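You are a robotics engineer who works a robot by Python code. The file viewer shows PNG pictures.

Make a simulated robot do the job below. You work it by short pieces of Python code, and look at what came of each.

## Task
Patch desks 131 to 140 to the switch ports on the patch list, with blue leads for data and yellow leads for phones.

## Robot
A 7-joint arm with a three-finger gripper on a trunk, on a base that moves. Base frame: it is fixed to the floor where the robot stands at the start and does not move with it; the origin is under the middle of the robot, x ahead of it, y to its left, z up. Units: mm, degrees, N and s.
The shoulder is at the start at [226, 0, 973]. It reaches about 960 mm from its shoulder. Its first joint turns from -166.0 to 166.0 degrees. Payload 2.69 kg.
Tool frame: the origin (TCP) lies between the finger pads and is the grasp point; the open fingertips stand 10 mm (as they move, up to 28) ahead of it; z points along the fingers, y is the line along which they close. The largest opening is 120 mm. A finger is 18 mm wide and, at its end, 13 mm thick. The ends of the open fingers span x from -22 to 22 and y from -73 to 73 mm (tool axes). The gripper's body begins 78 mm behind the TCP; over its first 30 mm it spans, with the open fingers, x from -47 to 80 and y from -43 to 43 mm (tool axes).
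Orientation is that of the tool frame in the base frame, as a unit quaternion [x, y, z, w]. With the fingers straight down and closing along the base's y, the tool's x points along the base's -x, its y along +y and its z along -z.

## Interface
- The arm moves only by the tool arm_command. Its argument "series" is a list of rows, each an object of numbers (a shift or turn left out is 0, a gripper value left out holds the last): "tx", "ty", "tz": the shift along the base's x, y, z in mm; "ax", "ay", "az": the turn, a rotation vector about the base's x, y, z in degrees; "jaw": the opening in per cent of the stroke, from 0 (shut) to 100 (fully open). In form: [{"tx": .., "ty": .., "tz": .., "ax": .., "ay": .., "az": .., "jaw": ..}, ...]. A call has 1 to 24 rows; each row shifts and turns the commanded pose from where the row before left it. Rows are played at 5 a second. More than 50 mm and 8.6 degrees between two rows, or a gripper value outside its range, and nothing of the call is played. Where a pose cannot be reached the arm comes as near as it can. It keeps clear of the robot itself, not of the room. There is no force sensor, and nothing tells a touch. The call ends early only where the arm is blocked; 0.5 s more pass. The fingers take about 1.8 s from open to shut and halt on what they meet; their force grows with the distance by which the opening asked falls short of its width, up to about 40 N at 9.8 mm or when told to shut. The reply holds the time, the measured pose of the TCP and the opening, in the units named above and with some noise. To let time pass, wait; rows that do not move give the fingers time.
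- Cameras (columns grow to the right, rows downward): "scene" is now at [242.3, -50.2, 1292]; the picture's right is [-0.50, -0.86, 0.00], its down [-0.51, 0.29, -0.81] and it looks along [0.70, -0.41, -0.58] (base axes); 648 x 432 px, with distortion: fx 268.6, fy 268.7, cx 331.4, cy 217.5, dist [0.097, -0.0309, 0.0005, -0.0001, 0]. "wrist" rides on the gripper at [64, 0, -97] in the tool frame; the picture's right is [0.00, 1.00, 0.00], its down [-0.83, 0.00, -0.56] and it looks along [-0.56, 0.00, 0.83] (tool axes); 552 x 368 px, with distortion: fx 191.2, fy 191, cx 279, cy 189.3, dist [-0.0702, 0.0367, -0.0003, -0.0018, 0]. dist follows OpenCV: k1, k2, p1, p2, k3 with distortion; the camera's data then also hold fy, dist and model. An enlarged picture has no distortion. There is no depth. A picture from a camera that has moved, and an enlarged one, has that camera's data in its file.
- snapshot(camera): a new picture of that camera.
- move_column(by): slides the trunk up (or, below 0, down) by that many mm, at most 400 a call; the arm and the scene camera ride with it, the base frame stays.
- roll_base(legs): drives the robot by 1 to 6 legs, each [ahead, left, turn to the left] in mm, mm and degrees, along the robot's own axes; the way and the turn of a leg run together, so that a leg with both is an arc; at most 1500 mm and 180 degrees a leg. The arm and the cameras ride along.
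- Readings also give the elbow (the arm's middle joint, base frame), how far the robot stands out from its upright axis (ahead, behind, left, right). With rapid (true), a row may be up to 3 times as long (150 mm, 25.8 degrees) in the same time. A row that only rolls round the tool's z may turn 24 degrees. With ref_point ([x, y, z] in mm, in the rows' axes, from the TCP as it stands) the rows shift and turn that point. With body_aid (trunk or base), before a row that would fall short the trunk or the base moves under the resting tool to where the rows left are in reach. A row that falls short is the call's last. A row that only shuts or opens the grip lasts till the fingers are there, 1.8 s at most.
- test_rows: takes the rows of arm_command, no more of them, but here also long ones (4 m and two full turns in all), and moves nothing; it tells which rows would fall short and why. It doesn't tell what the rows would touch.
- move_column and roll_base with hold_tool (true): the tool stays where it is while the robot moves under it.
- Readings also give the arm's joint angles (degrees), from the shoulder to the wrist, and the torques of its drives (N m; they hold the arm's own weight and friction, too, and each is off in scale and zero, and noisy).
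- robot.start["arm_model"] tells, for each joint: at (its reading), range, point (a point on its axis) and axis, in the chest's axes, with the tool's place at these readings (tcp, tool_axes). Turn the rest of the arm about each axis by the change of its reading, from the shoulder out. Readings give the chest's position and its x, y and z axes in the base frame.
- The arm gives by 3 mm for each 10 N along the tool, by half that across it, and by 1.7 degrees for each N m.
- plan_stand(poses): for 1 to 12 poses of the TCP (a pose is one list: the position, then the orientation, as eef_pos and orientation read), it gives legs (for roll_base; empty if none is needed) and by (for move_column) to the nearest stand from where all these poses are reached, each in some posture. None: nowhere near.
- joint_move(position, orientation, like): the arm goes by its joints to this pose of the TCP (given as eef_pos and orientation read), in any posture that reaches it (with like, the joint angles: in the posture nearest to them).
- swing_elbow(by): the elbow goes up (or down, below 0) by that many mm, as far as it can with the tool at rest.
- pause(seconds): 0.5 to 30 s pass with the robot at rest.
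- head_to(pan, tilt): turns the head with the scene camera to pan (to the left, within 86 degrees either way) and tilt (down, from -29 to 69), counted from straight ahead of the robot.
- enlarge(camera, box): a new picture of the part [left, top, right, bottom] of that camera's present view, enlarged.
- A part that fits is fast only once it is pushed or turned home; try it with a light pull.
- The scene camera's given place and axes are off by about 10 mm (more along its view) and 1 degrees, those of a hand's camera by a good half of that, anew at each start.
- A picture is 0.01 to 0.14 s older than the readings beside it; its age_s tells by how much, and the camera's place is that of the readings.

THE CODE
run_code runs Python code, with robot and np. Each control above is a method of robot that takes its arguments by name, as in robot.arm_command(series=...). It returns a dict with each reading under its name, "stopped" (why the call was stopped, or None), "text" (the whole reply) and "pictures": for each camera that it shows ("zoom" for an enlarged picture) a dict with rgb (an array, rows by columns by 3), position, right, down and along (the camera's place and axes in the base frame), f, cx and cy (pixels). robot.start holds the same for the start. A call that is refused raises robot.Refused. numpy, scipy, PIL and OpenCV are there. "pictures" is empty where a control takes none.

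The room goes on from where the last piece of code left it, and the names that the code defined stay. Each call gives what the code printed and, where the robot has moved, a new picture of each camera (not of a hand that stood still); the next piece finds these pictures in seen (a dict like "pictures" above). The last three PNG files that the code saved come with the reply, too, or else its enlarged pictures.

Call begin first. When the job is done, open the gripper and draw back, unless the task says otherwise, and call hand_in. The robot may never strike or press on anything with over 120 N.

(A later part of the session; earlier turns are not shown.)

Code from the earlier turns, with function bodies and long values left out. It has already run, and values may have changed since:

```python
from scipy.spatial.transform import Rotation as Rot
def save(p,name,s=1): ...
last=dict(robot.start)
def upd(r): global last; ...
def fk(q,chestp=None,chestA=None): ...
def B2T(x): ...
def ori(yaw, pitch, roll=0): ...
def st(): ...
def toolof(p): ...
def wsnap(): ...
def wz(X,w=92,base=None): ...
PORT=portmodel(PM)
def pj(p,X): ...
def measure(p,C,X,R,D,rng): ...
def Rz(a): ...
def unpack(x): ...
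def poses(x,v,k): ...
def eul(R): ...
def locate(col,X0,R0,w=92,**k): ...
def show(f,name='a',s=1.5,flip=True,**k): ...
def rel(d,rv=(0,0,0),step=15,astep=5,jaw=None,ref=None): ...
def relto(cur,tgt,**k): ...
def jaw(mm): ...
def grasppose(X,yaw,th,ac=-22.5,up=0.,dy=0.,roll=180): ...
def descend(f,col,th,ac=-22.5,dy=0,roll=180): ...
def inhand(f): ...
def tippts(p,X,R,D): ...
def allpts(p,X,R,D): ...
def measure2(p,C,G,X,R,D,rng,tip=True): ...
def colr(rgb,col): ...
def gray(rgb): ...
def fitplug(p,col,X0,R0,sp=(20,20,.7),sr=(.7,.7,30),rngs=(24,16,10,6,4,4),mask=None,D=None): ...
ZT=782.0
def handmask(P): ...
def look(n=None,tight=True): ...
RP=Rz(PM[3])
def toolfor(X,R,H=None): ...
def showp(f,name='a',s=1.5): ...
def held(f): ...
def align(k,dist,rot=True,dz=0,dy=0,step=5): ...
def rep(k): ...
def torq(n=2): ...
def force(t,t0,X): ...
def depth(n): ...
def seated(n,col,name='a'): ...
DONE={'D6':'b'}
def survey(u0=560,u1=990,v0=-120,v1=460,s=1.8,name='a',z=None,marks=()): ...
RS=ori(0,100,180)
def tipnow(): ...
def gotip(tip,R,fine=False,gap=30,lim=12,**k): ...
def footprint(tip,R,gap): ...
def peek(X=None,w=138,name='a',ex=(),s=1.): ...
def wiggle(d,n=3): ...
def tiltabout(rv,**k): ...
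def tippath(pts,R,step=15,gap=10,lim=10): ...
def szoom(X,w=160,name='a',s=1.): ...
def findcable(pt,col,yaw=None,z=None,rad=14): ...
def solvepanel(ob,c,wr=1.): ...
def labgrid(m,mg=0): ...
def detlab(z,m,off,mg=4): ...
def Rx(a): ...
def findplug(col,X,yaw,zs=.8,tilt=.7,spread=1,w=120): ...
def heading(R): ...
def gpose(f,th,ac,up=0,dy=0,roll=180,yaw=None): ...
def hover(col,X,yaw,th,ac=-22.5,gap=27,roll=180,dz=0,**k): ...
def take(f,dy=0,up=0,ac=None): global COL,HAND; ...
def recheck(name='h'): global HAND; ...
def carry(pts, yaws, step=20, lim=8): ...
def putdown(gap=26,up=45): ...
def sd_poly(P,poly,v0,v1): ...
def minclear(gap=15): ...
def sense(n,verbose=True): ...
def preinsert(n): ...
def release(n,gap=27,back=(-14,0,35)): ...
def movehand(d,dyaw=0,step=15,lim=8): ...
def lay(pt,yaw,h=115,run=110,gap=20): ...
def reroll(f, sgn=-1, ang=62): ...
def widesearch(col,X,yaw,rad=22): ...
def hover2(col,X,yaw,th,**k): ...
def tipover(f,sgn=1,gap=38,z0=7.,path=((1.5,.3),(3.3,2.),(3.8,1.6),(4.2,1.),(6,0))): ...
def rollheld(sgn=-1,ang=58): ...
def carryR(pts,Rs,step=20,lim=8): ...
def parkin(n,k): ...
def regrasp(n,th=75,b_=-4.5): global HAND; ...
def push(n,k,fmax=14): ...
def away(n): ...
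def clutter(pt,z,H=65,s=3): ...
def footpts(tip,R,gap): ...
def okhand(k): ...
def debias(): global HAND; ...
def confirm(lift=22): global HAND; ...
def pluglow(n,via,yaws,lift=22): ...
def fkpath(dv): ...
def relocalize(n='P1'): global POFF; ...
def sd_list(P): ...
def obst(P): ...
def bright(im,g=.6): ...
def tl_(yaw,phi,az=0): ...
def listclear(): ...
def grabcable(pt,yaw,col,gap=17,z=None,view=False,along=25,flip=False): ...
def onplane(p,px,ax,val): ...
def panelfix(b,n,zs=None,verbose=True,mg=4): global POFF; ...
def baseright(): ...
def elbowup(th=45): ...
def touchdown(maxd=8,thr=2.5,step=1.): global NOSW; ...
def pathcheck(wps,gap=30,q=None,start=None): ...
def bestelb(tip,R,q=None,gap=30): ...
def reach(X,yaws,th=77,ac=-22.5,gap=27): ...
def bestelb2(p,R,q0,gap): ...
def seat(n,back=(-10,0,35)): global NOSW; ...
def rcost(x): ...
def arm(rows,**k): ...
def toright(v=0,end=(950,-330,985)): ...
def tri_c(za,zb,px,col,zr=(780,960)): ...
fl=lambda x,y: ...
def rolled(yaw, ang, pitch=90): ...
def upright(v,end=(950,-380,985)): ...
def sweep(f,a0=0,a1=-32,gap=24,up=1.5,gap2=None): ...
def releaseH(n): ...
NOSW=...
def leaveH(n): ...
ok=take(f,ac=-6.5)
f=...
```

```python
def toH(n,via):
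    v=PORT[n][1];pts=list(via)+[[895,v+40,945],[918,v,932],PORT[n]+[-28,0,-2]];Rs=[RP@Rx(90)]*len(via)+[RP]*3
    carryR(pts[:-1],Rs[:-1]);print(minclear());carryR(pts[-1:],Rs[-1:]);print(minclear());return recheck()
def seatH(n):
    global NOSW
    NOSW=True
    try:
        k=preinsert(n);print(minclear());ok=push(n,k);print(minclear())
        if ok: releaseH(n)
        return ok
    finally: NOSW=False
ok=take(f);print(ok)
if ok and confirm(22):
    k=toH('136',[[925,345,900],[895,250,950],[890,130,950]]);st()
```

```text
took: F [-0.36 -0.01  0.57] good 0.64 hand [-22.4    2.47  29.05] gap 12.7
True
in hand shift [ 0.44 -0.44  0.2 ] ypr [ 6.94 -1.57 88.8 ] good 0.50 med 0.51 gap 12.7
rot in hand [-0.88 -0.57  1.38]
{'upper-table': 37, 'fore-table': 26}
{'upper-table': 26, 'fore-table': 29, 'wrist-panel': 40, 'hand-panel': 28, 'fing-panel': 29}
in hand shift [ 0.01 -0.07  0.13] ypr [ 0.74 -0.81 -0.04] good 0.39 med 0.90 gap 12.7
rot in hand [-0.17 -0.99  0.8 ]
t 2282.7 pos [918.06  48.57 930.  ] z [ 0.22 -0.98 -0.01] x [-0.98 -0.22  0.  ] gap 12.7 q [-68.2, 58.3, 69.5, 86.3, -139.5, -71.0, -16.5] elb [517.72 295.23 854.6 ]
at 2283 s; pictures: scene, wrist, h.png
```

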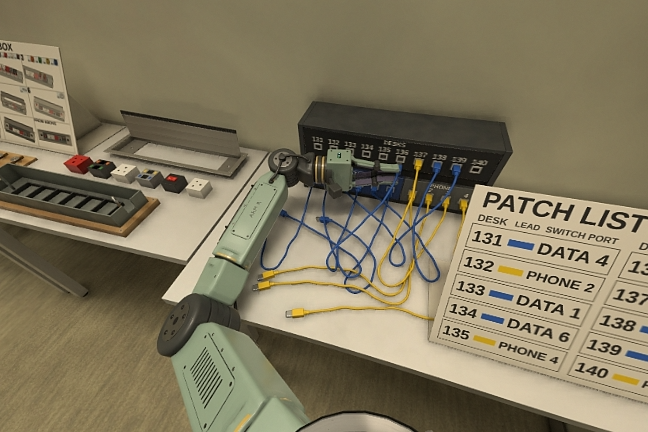

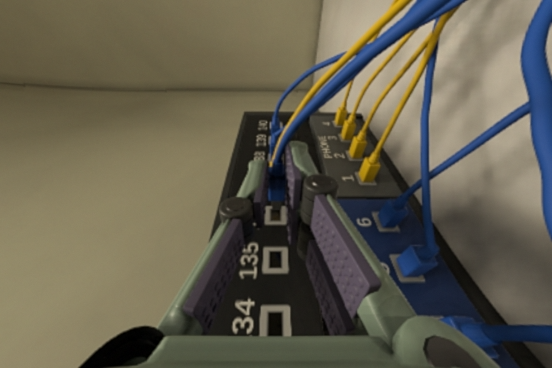

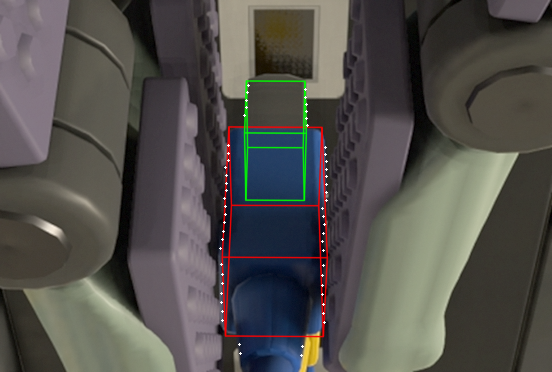

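```python
ok=seatH('136');print(ok,DONE)
if ok:
    leaveH('136');gotip([770,200,1000],RS,jaw=100,gap=120);p=survey(560,990,-160,460,s=1.7)
```

```text
136 front-port [-30.08   1.85  -1.  ] ypr [-0.15  0.17  0.13]
136 front-port [-16.56   0.55  -0.01] ypr [ 0.21 -0.39  0.26]
136 front-port [-17.69   0.24   0.14] ypr [ 0.26 -0.35  0.34]
{'upper-table': 23, 'fore-panel': 41, 'fore-table': 30, 'wrist-panel': 29, 'hand-panel': 17, 'fing-panel': 15}
in [-7.24  0.06 -0.2 ] F [ 3.3  -1.34  1.24]
home [-0.61  0.18 -0.13] F [13.   -2.56  2.02]
pull [-2.89  0.48 -0.23] [-0.54  0.01 -0.3 ]
{'upper-table': 25, 'fore-panel': 25, 'fore-table': 35, 'wrist-panel': 13, 'hand-panel': 2, 'fing-panel': 1}
136 seated: front-port [-0.35  0.11 -0.27] good 0.30
True {'D6': 'b', 'P4': 'y', 'P3': 'y', 'D2': 'b', 'D1': 'b', 'D4': 'b', 'P2': 'y', 'P1': 'y', 'D5': 'b', '139': 'b', 'D3': 'b', '137': 'y', '138': 'b', '136': 'b'}
at 2307 s; pictures: scene, wrist, p.png, s.png, a.png
```

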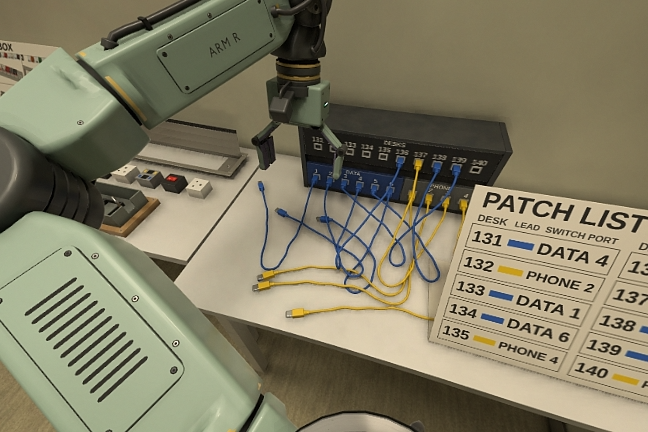

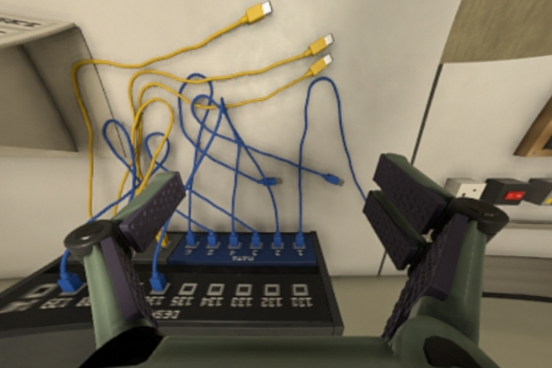

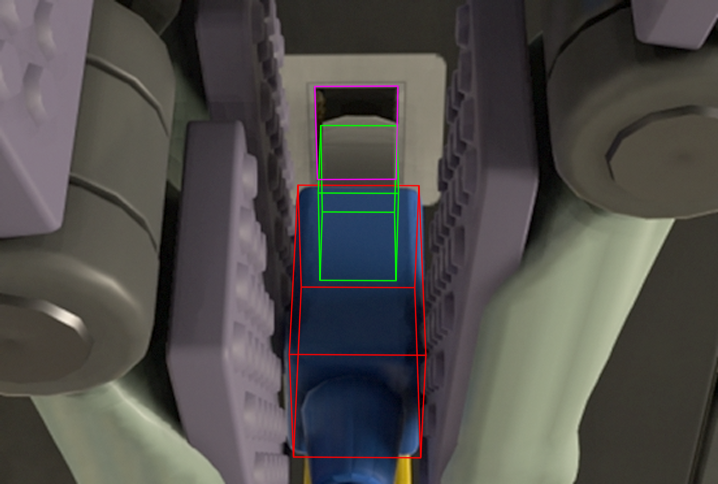

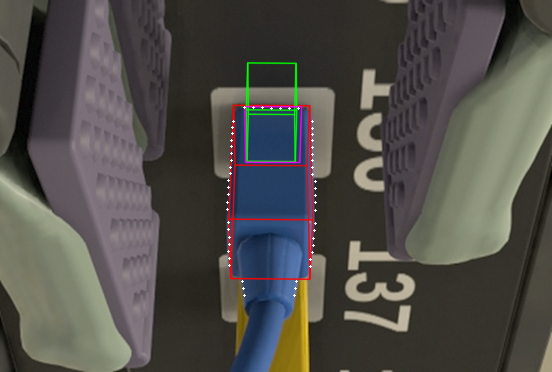

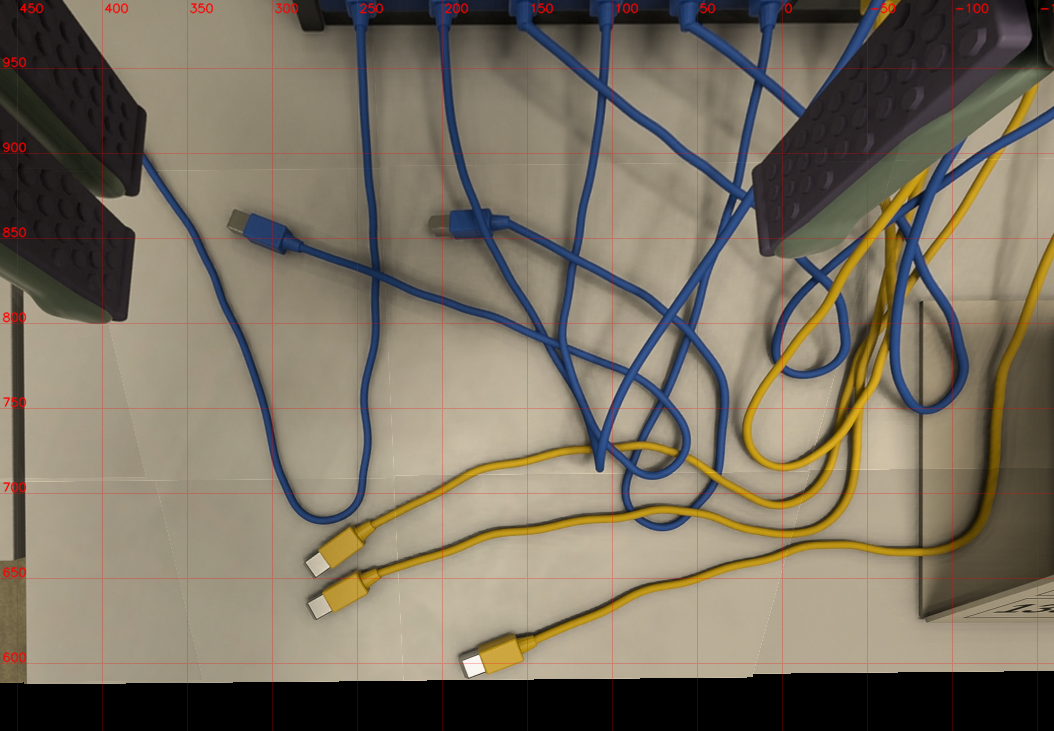

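```python
jaw(30);tippath([[850,250,930],[857,215,852]],[ori(60,80,180),ori(90,77,180)],step=25,gap=30);robot.pause(seconds=.8)
va=wsnap();za=wz([857,180,795],150,base=va);save(za['rgb'][::-1,::-1],'a',1.5)
f=findplug('b',[857,197,ZT+6],90,w=100,tilt=2);show(f,'h',s=1)
```

```text
found [853.52 192.96 789.19] ypr [86.64  0.45 87.99] good flat 0.30 side 0.52
at 2315 s; pictures: scene, wrist, a.png, h.png
```

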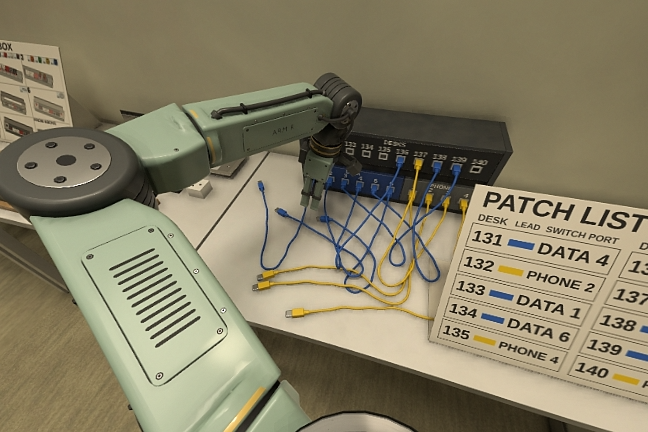

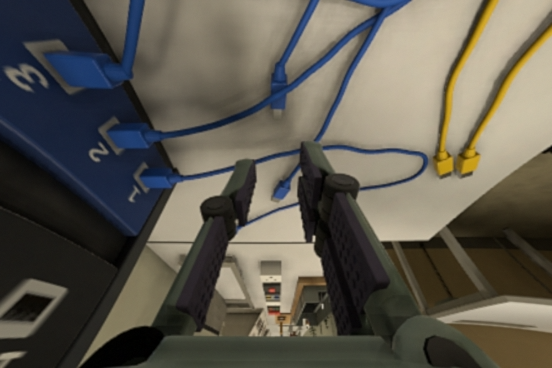

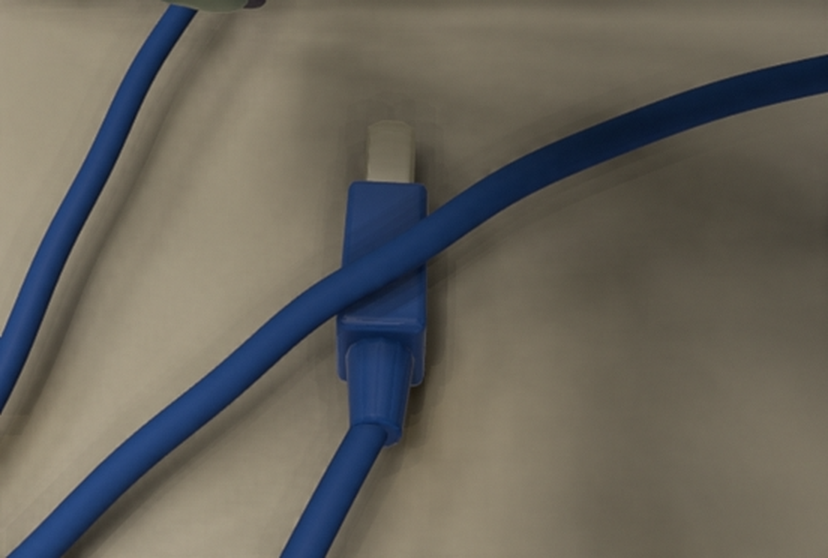

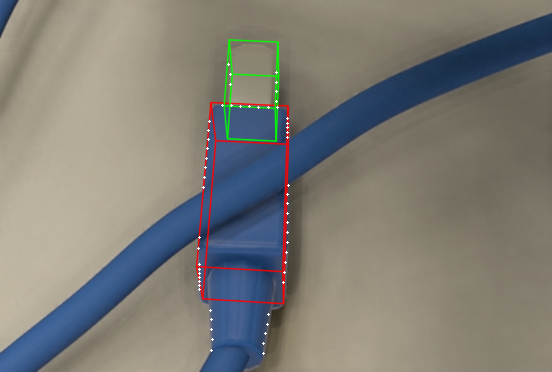

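```python
f.update(col='b',th=77,ac=-22.5,gap=21,roll=180,k={})
g0=gpose(f,77,15,30);g1=gpose(f,77,15,2);g2=gpose(f,77,-25,2);g3=gpose(f,77,-22.5,2)
print(pathcheck([g0,g1,g2],gap=21))
relto(f['tool'],g0,jaw=21/1.2);jaw(21);t0=torq(1);relto(g0,g1,step=5);print(force(torq(1),t0,f['X']));relto(g1,g2,step=4);relto(g2,g3);robot.pause(seconds=.5);print(force(torq(1),t0,f['X']))
peek(w=150,name='a',s=1.3)
f2=findplug('b',f['X'],87,w=92);show(f2,'h',s=1)
```

```text
({'fing-table': 1}, array([ -63.,  103.,   98.,  106.,  -90.,  -87., -129.]), 0.0)
[-0.35 -0.15 -0.08]
[-0.33 -0.51 -0.1 ]
found [845.41 191.99 789.19] ypr [92.58  0.   -0.01] good flat 0.11 side 0.09
at 2322 s; pictures: scene, wrist, a.png, h.png
```

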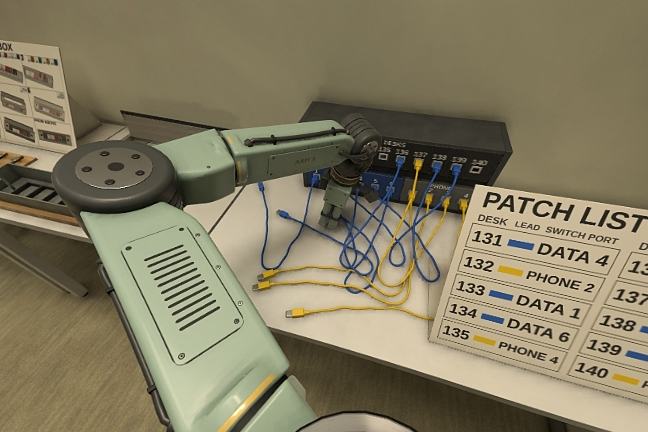

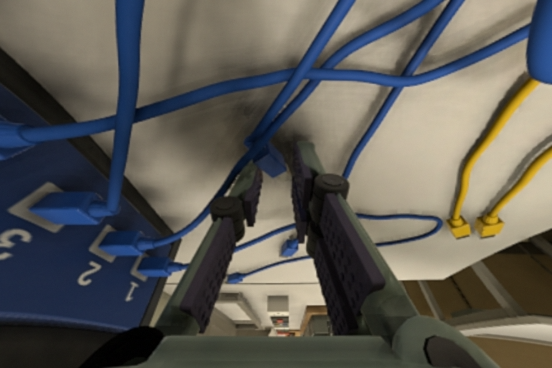

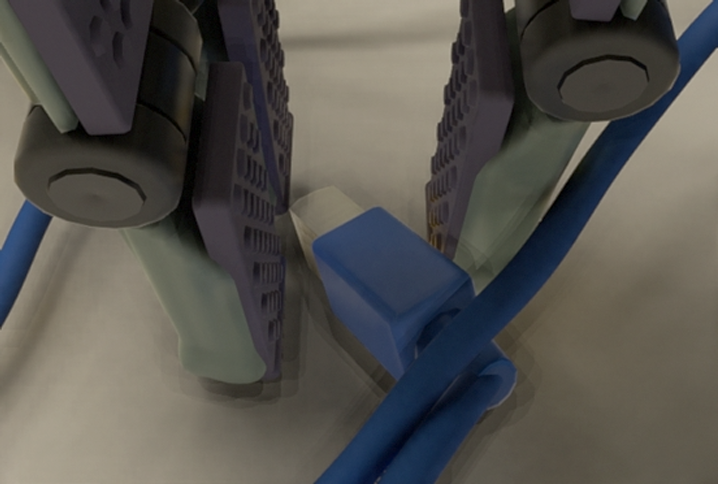

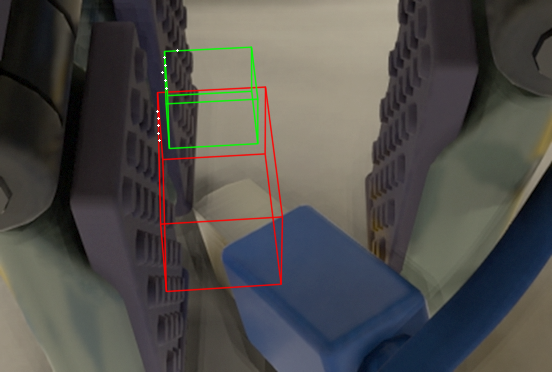

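```python
COL='b';jaw(0);robot.pause(seconds=.5);print(last['finger_gap']);peek(w=150,name='a',s=1.1)
if 11<last['finger_gap']<16:
    rel([0,12,4],step=4);robot.pause(seconds=.5);peek(w=220,name='b',s=1.1);print(last['finger_gap'])
```

```text
12.9
12.9
at 2326 s; pictures: scene, wrist, a.png, b.png
```

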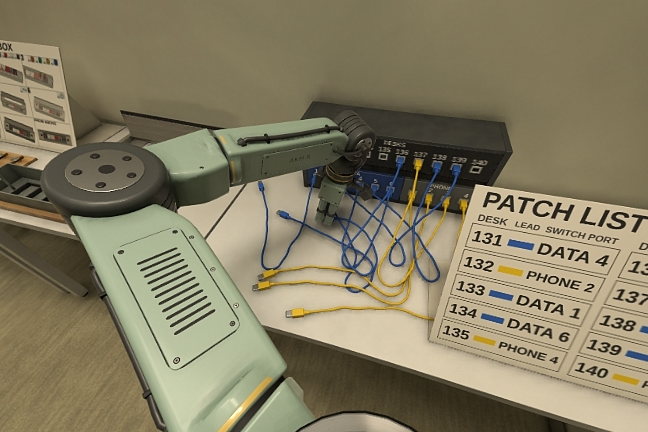

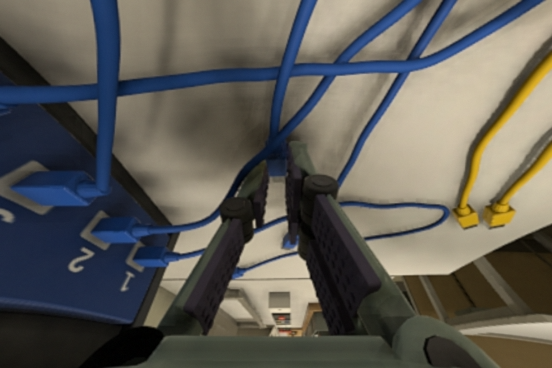

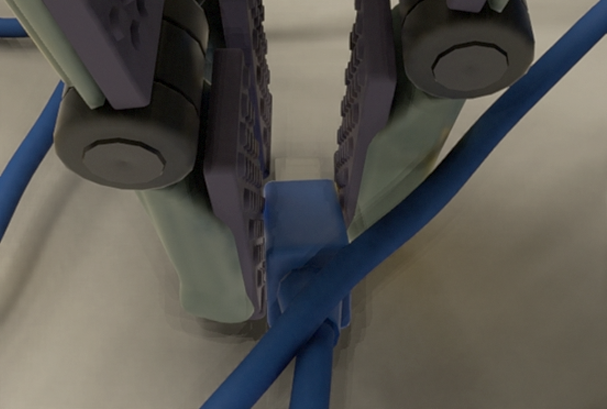

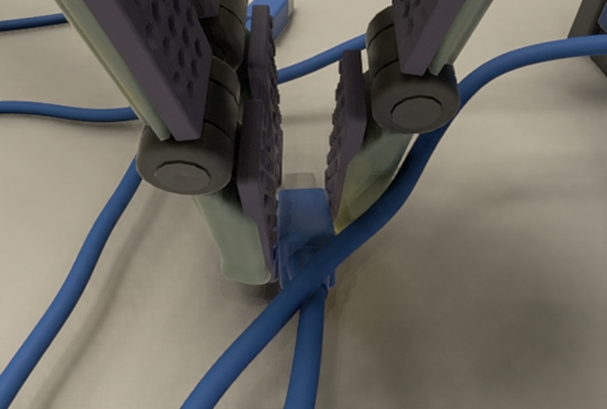

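```python
t=tipnow()[0];print(t)
tippath([[855,205,795],[862,220,835],[900,295,838],[922,342,815],[922,342,ZT+13]],[ori(87,77,180),ori(85,77,180),ori(70,77,180),ori(65,77,180),ori(65,77,180)],step=10,gap=15);print(last['finger_gap']);putdown(gap=24,up=35)
f=hover2('b',[923,345],65,77,gap=24,tilt=3,zs=1.5);print(minclear(),eul(f['R']))
```

```text
[855.02 182.73 792.92]
12.9
touch after 7.5 F [-0.39  0.32 -5.41] tip [919.68 342.81 789.45]
found [916.52 341.89 787.98] ypr [74.14  0.01  0.  ] good flat 0.05 side 0.03
retry at [906.76 316.38] 67.66819847232932
found [905.74 313.91 788.99] ypr [67.06  0.28 89.44] good flat 0.35 side 0.61
{'wrist-panel': 42, 'hand-panel': 31, 'fing-table': 32} [67.06  0.28 89.44]
at 2345 s; pictures: scene, wrist, h.png
```

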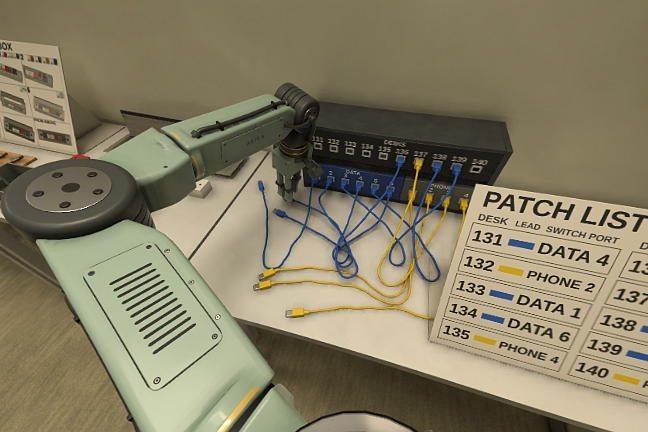

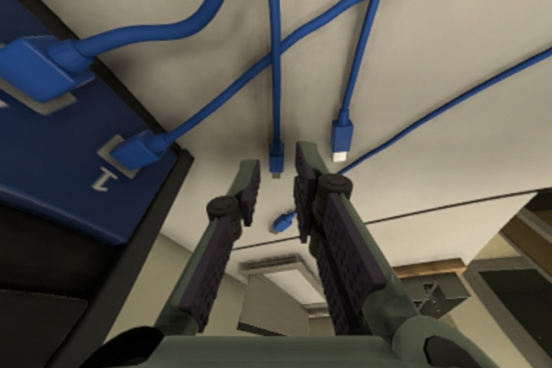

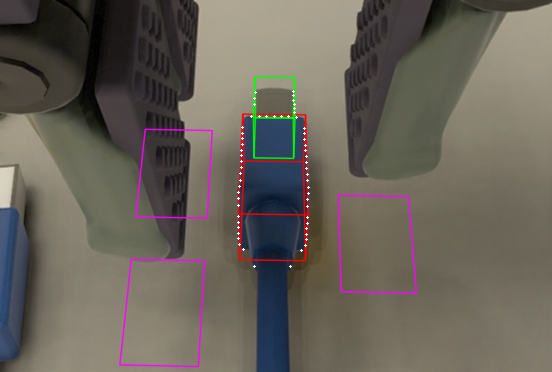

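```python
def Ry(a): return Rot.from_rotvec([0,a,0],degrees=True).as_matrix()
b=wsnap();z=wz(f['X']+f['R']@[-10,0,0],92,base=b);res_=[]
for p_ in(0,6,12,18,24,30):
    X0=f['X'].copy();X0[2]=ZT+6.5+11*np.sin(np.radians(p_))
    g=fitplug(z,'b',X0,Rz(67)@Ry(p_)@Rx(90),sp=(8,1,8),sr=(1,8,4),rngs=(20,14,10,6,4,4));res_.append(g);print(p_,g['X'],eul(g['R']),round(g['good'],2))
g=max(res_,key=lambda g:g['good']);show(g,'h',s=1);z2=szoom([895,295,795],w=70,name='b')
```

```text
0 [905.59 313.74 789.06] [67.16  2.03 90.13] 0.56
6 [905.27 312.93 789.56] [67.05  5.76 90.12] 0.58
12 [905.06 312.36 789.89] [66.97  8.68 90.04] 0.53
18 [904.81 311.75 790.26] [66.88 11.96 89.98] 0.51
24 [905.86 318.12 790.75] [71.21 22.29 91.66] 0.08
30 [909.31 322.48 788.63] [67.39 29.97 90.35] 0.08
at 2345 s; pictures: h.png, b.png
```

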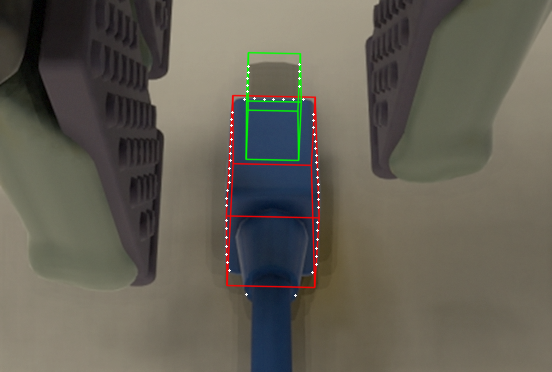

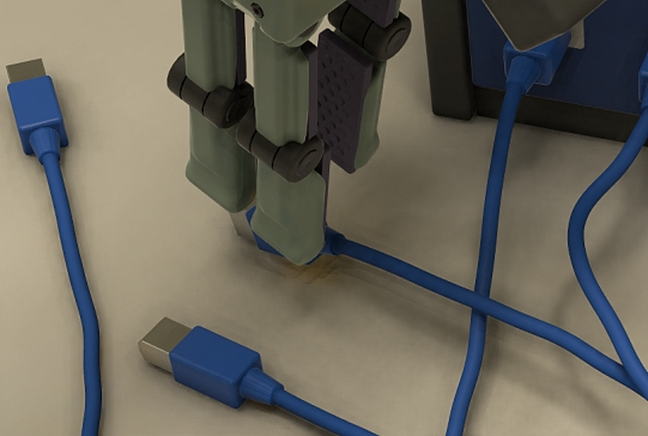

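```python
g=dict(res_[3]);g['X']=np.array([904.6,311.2,ZT+7]);g['R']=Rz(67)@Rx(90);g['tool']=toolof(b);g['side']=True
ga=gpose(g,77,-23,16);gb=gpose(g,77,-23,8);gc=gpose(g,77,-23,.5)
relto(g['tool'],ga);robot.pause(seconds=.5);relto(toolof(wsnap()),gb,step=3);robot.pause(seconds=.5);i1=wz(g['X']+g['R']@[-10,0,0],92)['rgb']
jaw(13);robot.pause(seconds=.5);print(last['finger_gap']);t0=torq(2);i2=wz(g['X']+g['R']@[-10,0,0],92)['rgb']
for i in range(5):
    rel([0,0,-1.5]);print(force(torq(1),t0,g['X']))
robot.pause(seconds=.5);f3=findplug('b',g['X']-[0,0,1],67,w=92);show(f3,'h',s=1);save(np.hstack([i1[::-1,::-1],i2[::-1,::-1]]),'a');print(inhand(f3)[0])
```

```text
13.0
[-0.05 -0.15  0.08]
[ 0.03 -0.09  0.29]
[-0.14 -0.1   0.39]
[ 0.05 -0.03 -0.01]
[-0.   -0.1   0.06]
found [905.11 314.08 789.35] ypr [66.98  0.05 89.93] good flat 0.31 side 0.41
[-24.68   2.47  30.79]
at 2356 s; pictures: scene, wrist, h.png, a.png
```

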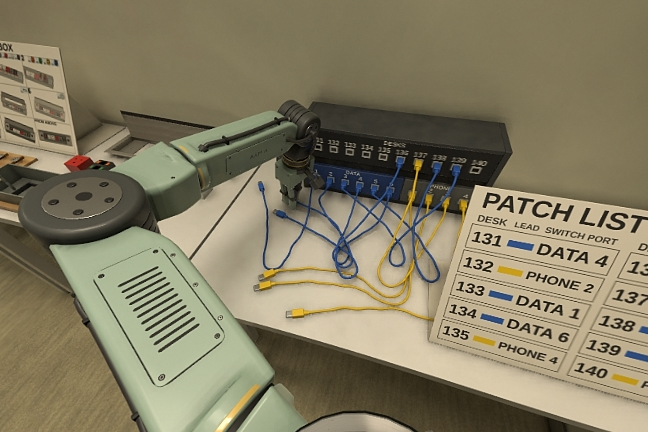

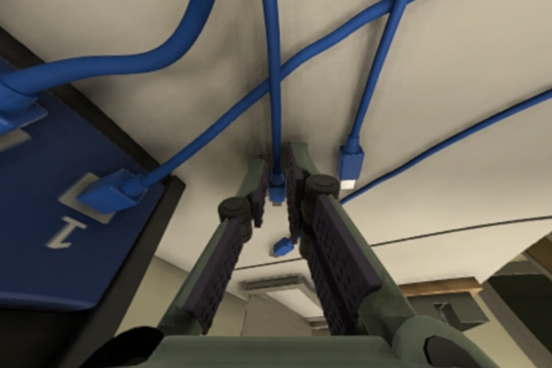

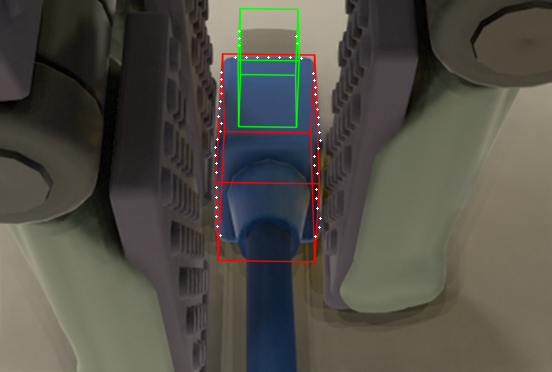

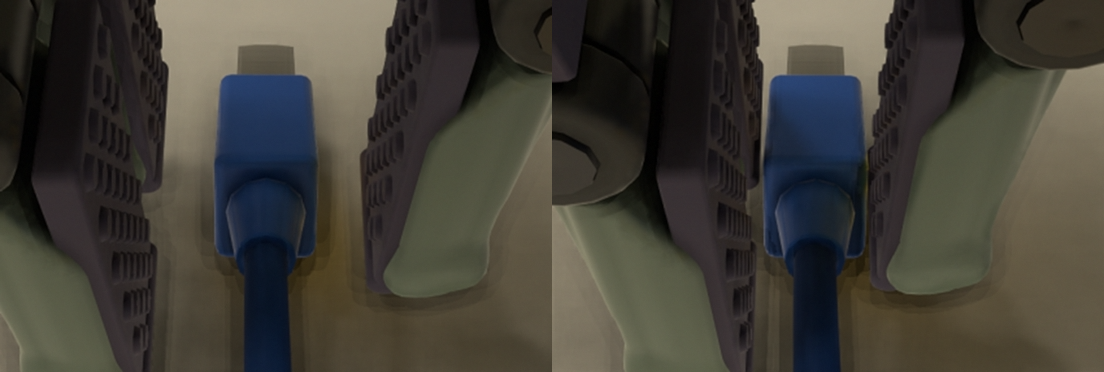

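```python
jaw(18);rel([0,0,7.5],step=3);jaw(11.8);robot.pause(seconds=.5);print(last['finger_gap']);t0=torq(2);i1=wz(g['X']+g['R']@[-10,0,0],92)['rgb']
for i in range(5):
    rel([0,0,-1.5]);print(force(torq(1),t0,g['X']))
robot.pause(seconds=.5);i2=wz(g['X']+g['R']@[-10,0,0],92)['rgb'];f3=findplug('b',g['X']-[0,0,1],67,w=92);show(f3,'h',s=1);save(np.hstack([i1[::-1,::-1],i2[::-1,::-1]]),'a');print(inhand(f3)[0])
```

```text
13.1
[ 0.37  0.58 -0.91]
[-0.04  0.3  -0.53]
[ 0.24  0.47 -0.54]
[ 0.04  0.19 -0.96]
[ 0.46  1.05 -1.77]
found [904.35 314.44 788.21] ypr [67.04 -0.11 89.71] good flat 0.26 side 0.52
[-24.97   2.59  32.37]
at 2365 s; pictures: scene, wrist, h.png, a.png
```

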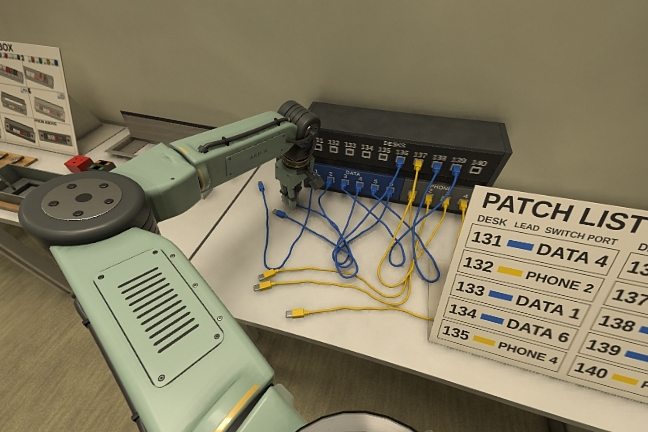

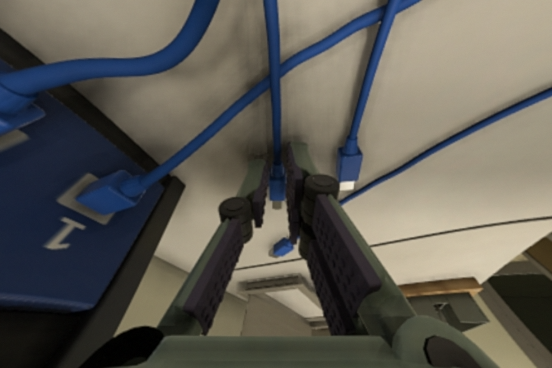

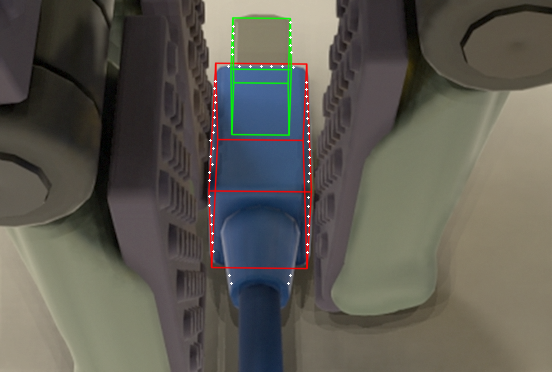

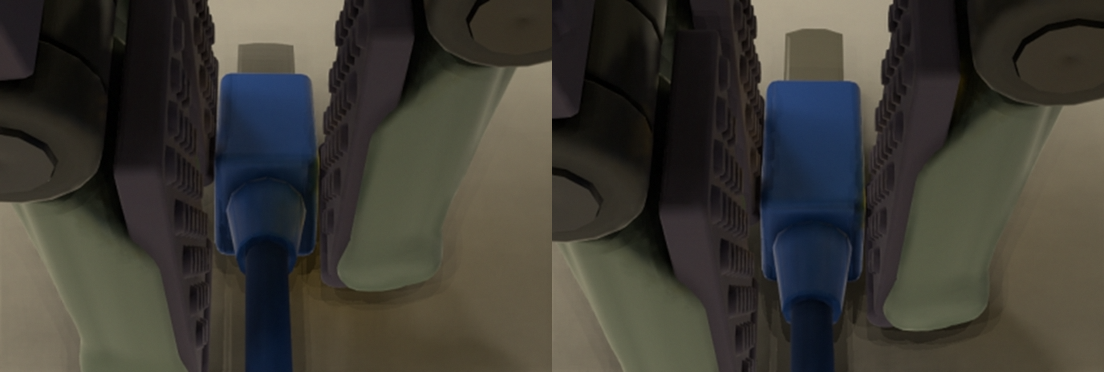

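```python
rel([0,0,-1]);print(force(torq(1),t0,g['X']));robot.pause(seconds=.5)
f3=findplug('b',f3['X']-[0,0,1],67,w=92,spread=0);H0=inhand(f3);jaw(0);upd(robot.pause(seconds=.5));COL='b'
HAND=(H0[0].copy(),H0[1].copy());HAND[0][1]=2.5;Rt=f3['tool'][1];ty=heading(Rt@np.diag([-1,1,1]));HAND=(HAND[0],Rt.T@Rz((ty-heading(f3['R'])+180)%360-180)@f3['R']);print(HAND[0],last['finger_gap'])
print(confirm(22))
```

```text
[ 0.04  0.4  -1.45]
found [904.64 314.98 787.7 ] ypr [67.11 -0.08 89.77] good flat 0.23 side 0.58
[-25.63   2.5   32.67] 13.1
in hand shift [ 0.05 -0.29 -0.05] ypr [67.2  -0.73 90.27] good 0.50 med 0.45 gap 13.1
rot in hand [ 0.46 -0.03  0.63]
True
at 2369 s; pictures: scene, wrist, h.png
```

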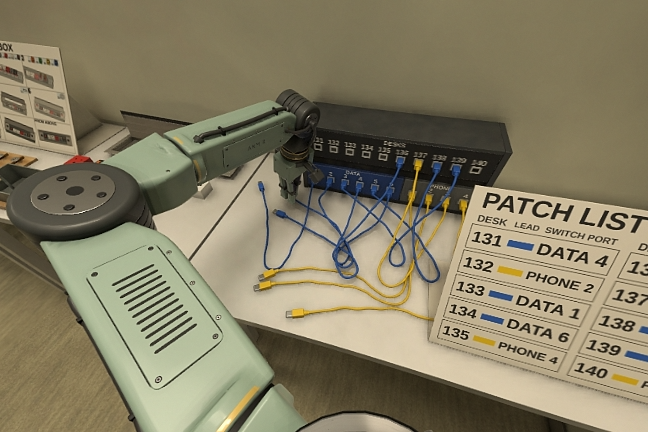

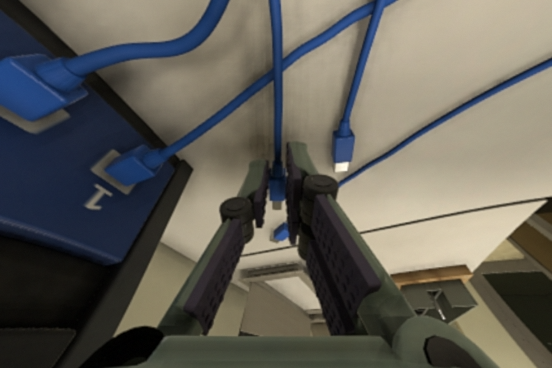

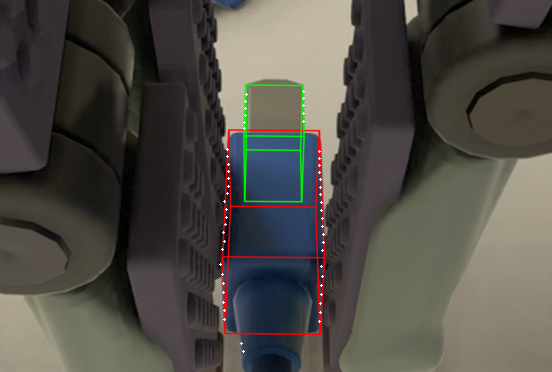

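```python
carry([[900,305,880],[895,230,945]],[55,20],step=15);robot.pause(seconds=.5);szoom([850,150,850],w=150,name='b')
k=toH('134',[[895,190,950]]);st()
```

```text
{'fore-table': 39}
{'upper-table': 41, 'fore-table': 44, 'wrist-panel': 43, 'hand-panel': 31, 'fing-panel': 31}
in hand shift [-0.37  0.54  0.21] ypr [-0.61 -0.55  0.73] good 0.30 med 1.34 gap 12.7
rot in hand [ 1.07 -0.66 -0.88]
t 2379.1 pos [915.77 133.14 929.2 ] z [ 0.22 -0.98  0.  ] x [-0.98 -0.22  0.  ] gap 12.7 q [-69.3, 61.0, 66.4, 74.8, -143.5, -82.0, -12.3] elb [512.23 307.45 873.7 ]
at 2380 s; pictures: scene, wrist, b.png, h.png
```

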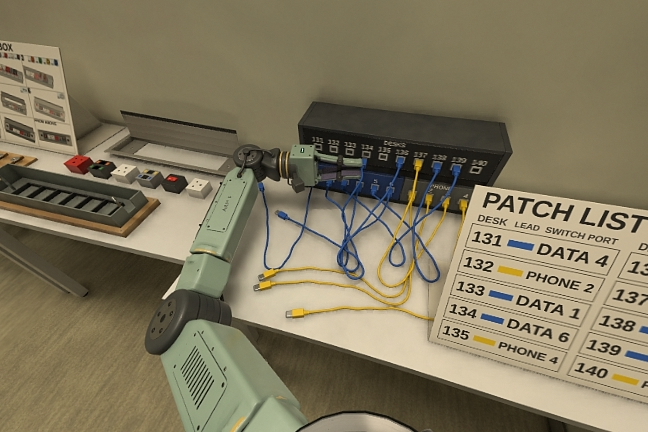

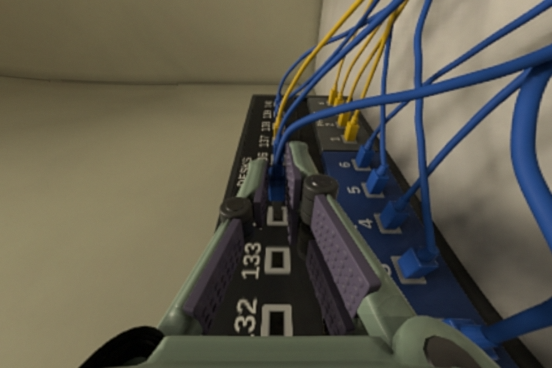

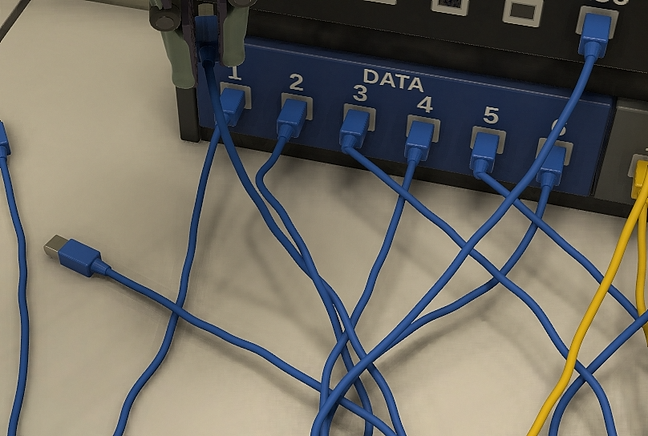

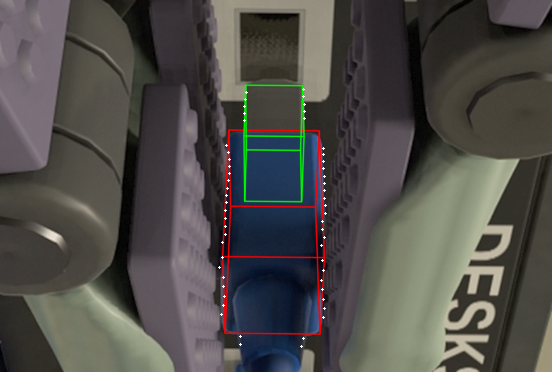

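```python
print(HAND[0],inhand(k)[0]);HAND[0][1]=inhand(k)[0][1]
ok=seatH('134');print(ok)
if ok:
    leaveH('134');gotip([760,200,1000],RS,jaw=100,gap=120);p=survey(560,990,-160,460,s=1.7)
```

```text
[-25.81   2.5   32.91] [-25.56   2.29  32.31]
134 front-port [-28.13   0.04   0.82] ypr [ 0.18  0.11 -0.34]
134 front-port [-17.5    0.53  -0.47] ypr [0.14 0.07 0.09]
134 front-port [-17.    -0.46   0.54] ypr [-0.02  0.21  0.11]
{'upper-table': 36, 'fore-table': 43, 'wrist-panel': 31, 'hand-panel': 20, 'fing-panel': 20}
in [-7.18 -0.3   0.31] F [ 2.58 -1.23 -0.02]
home [ 0.04 -0.09  0.14] F [12.31 -1.29  0.91]
pull [-2.89  0.92 -0.85] [ 0.12 -0.22  0.06]
{'upper-table': 38, 'wrist-panel': 13, 'hand-panel': 2, 'fing-panel': 2}
134 seated: front-port [-0.19  0.12 -0.23] good 0.31
True
at 2407 s; pictures: scene, wrist, p.png, s.png, a.png
```

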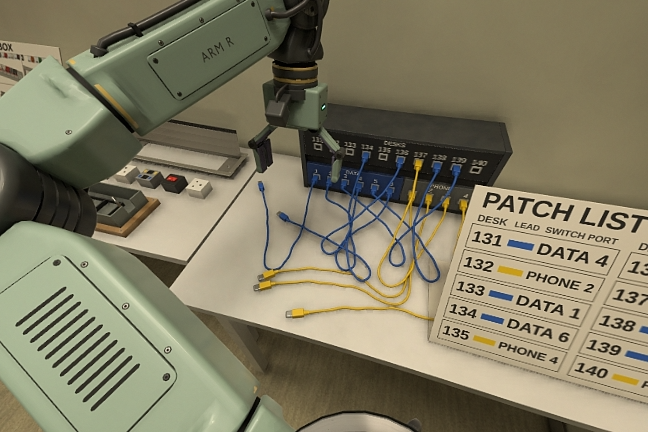

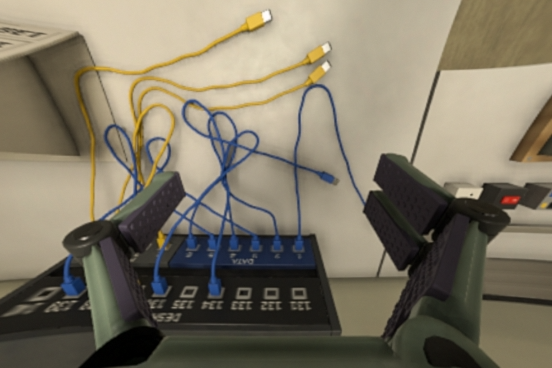

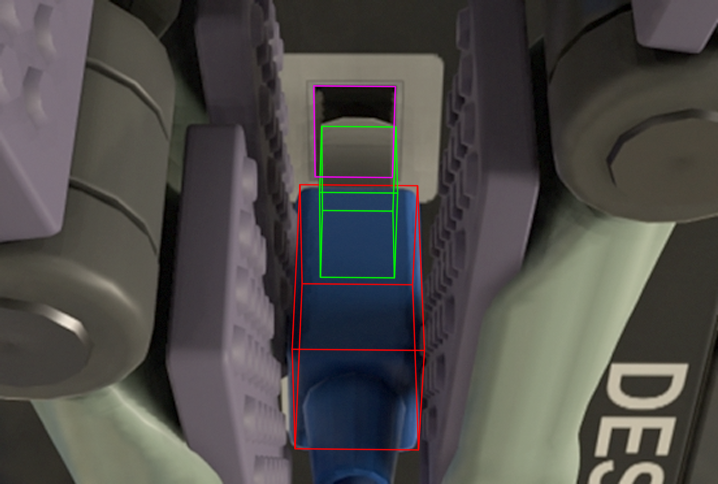

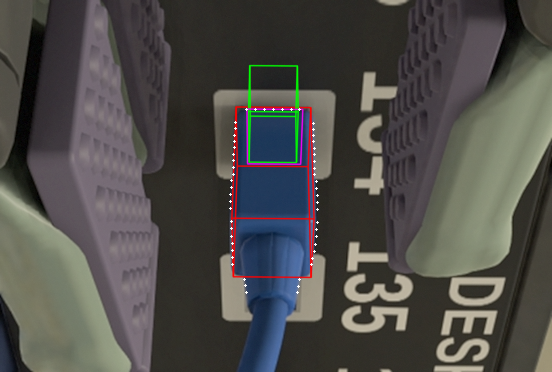

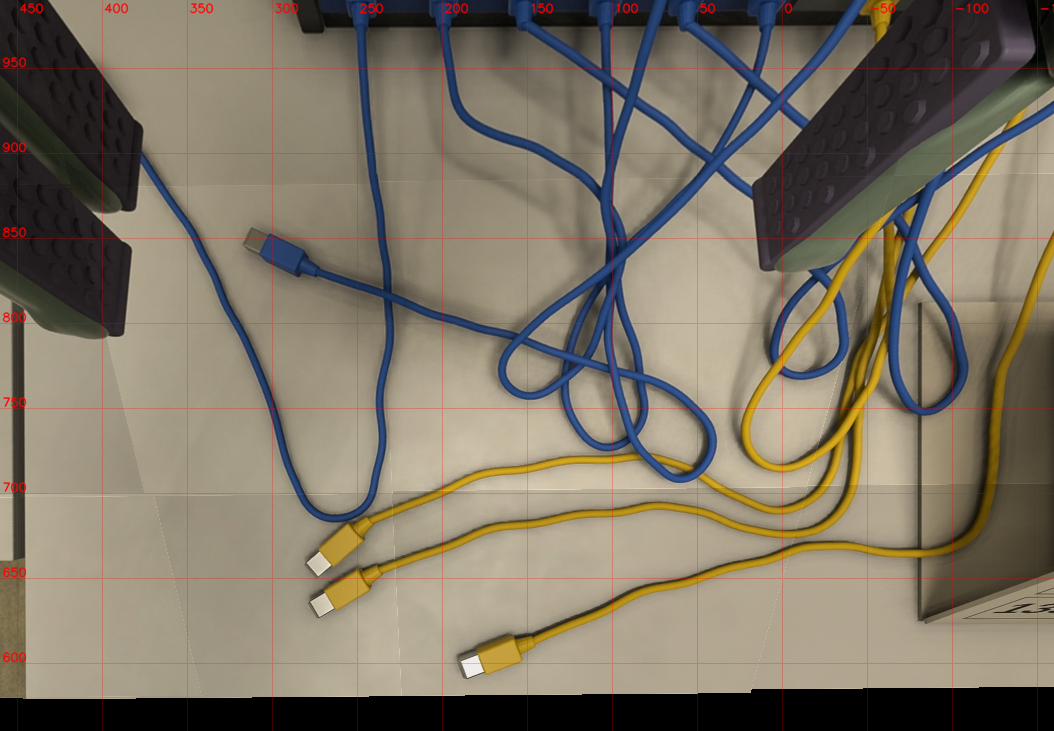

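```python
for X,y in(([598,178],110),([634,270],120),([659,268],135)):
    for th in(86,90): print(X,th,reach(X,[60,y],th=th))
```

```text
[598, 178] 86 (0.0, array([ -98.,  120.,   98.,  146., -100.,  -65., -154.]), (204, array([ -98.,  124.,   99.,  146., -101.,  -61., -153.]), {'fing-table': -1}, np.float64(0.0)))
[598, 178] 90 (0.0, array([-102.,  118.,   97.,  146., -101.,  -64., -150.]), (221, array([-101.,  123.,   99.,  146., -103.,  -58., -148.]), {'fing-table': -1}, np.float64(0.0)))
[634, 270] 86 (0.0, array([-102.,  110.,   98.,  131.,  -98.,  -75., -147.]), (277, array([-101.,  114.,  100.,  131., -100.,  -71., -146.]), {'fing-table': -1}, np.float64(0.0)))
[634, 270] 90 (0.0, array([-104.,  109.,   97.,  130., -100.,  -72., -143.]), (288, array([-104.,  109.,   98.,  130., -100.,  -72., -143.]), {'fing-table': -1}, np.float64(0.0)))
[659, 268] 86 (0.0, array([ -96.,  112.,  100.,  125., -101.,  -73., -161.]), (274, array([ -96.,  112.,  100.,  125., -101.,  -73., -161.]), {'fing-table': -1}, np.float64(0.0)))
[659, 268] 90 (0.0, array([ -99.,  111.,  100.,  126., -102.,  -70., -158.]), (288, array([ -99.,  111.,  100.,  126., -102.,  -70., -158.]), {'fing-table': -1}, np.float64(0.0)))
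at 2407 s; pictures: none, as the robot has not moved
```

```python
upd(robot.roll_base(legs=[[-50,0,0]]));robot.pause(seconds=.5);relocalize();print(B2T(fk(last['joint angles'])[2])[1])
jaw(30);tippath([[640,190,920]],[ori(100,86,180)],step=30,gap=30)
f=hover2('y',[598,178],110,86);print(minclear(),last['joint angles'])
```

```text
panel d [ 0.12  0.9   2.77 -0.16 -0.    0.07] ['LD6', 'LP1', 'LP2', 'LP1', 'LP2', 'LD2', 'LD3', 'LD4', 'LD5', 'LD6', 'LP1'] err 0.24 0.13
panel d [ 0.12  0.9   2.77 -0.16 -0.    0.07] ['LD6', 'LP1', 'LP2', 'LP1', 'LP2', 'LD2', 'LD3', 'LD4', 'LD5', 'LD6', 'LP1'] err 0.24 0.13
panel d [ 0.14  0.88  2.75 -0.17 -0.    0.06] ['LD6', 'LP1', 'LP2', 'LP1', 'LP2', 'LD2', 'LD3', 'LD4', 'LD5', 'LD6', 'LP1'] err 0.24 0.13
[ 318.97   18.9  1036.04]
found [598.21 173.67 788.08] ypr [110.94  -0.19  -0.03] good flat 0.80 side 0.31
{'fing-table': 31} [-93.0, 105.7, 88.0, 138.3, -100.2, -83.2, -154.7]
at 2418 s; pictures: scene, wrist, h.png
```

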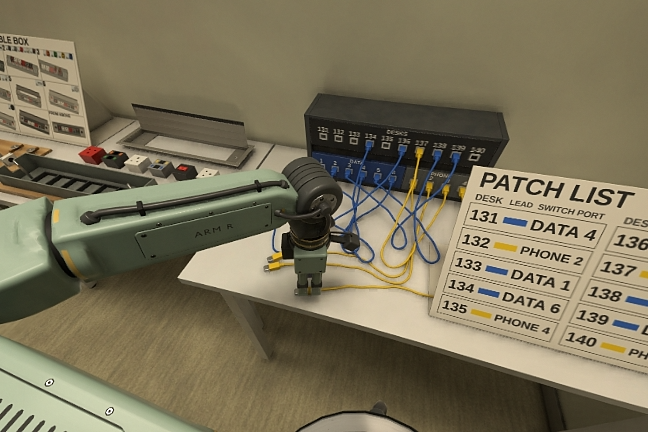

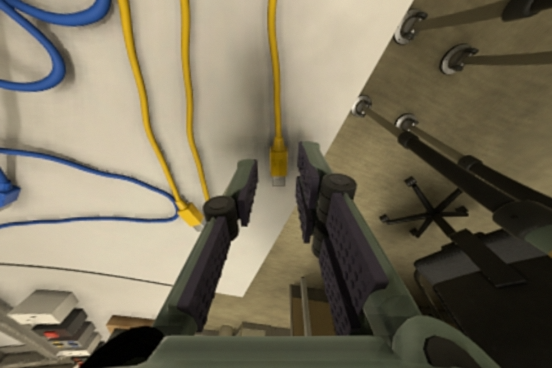

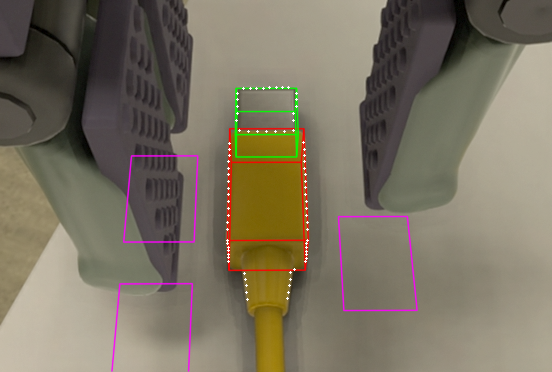

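```python
def plugup(n,via,yaws):
    if not confirm(22): return False
    carry(list(via)+[PORT[n]+[-30,0,62],PORT[n]+[-27,0,1]],list(yaws)+[0,0],lim=3);print(minclear());k=recheck()
    X,R=held(k)
    if np.linalg.norm(k['X']-X)>1.5: print('shifted');return False
    return seat(n,back=(-10,0,35))
ok=take(f);print(ok)
if ok: print(plugup('135',[[640,160,860],[760,120,970],[880,80,1005]],[95,55,15]),DONE)
```

```text
took: F [ 1.41  0.43 -3.55] good 0.67 hand [-21.95   2.05  22.74] gap 14.9
True
in hand shift [ 0.63 -0.19  0.52] ypr [110.68  -0.76   0.2 ] good 0.31 med 0.22 gap 14.9
rot in hand [ 0.09 -0.46 -0.54]
{'fing-panel': 27}
in hand shift [0.05 0.14 0.08] ypr [-0.39 -1.31 -0.27] good 0.33 med 0.47 gap 14.9
rot in hand [-0.17 -1.21 -0.17]
135 front-port [-27.34  -1.07  -0.05] ypr [-0.31 -0.11 -0.1 ]
135 front-port [-16.72  -0.21  -0.33] ypr [ 0.3  -0.04 -0.31]
{'fing-panel': 16}
in [-6.9   0.32 -0.27] F [2.43 0.9  0.22]
home [ 0.29  0.38 -0.15] F [12.29 -0.02  0.36]
pull [-4.01  1.86  1.71] [ 0.27  0.38 -0.26]
135 seated: front-port [-0.02  0.26  0.07] good 0.45
{'fing-panel': 9}
True {'D6': 'b', 'P4': 'y', 'P3': 'y', 'D2': 'b', 'D1': 'b', 'D4': 'b', 'P2': 'y', 'P1': 'y', 'D5': 'b', '139': 'b', 'D3': 'b', '137': 'y', '138': 'b', '136': 'b', '134': 'b', '135': 'y'}
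at 2448 s; pictures: scene, wrist, h.png, p.png, s.png
```

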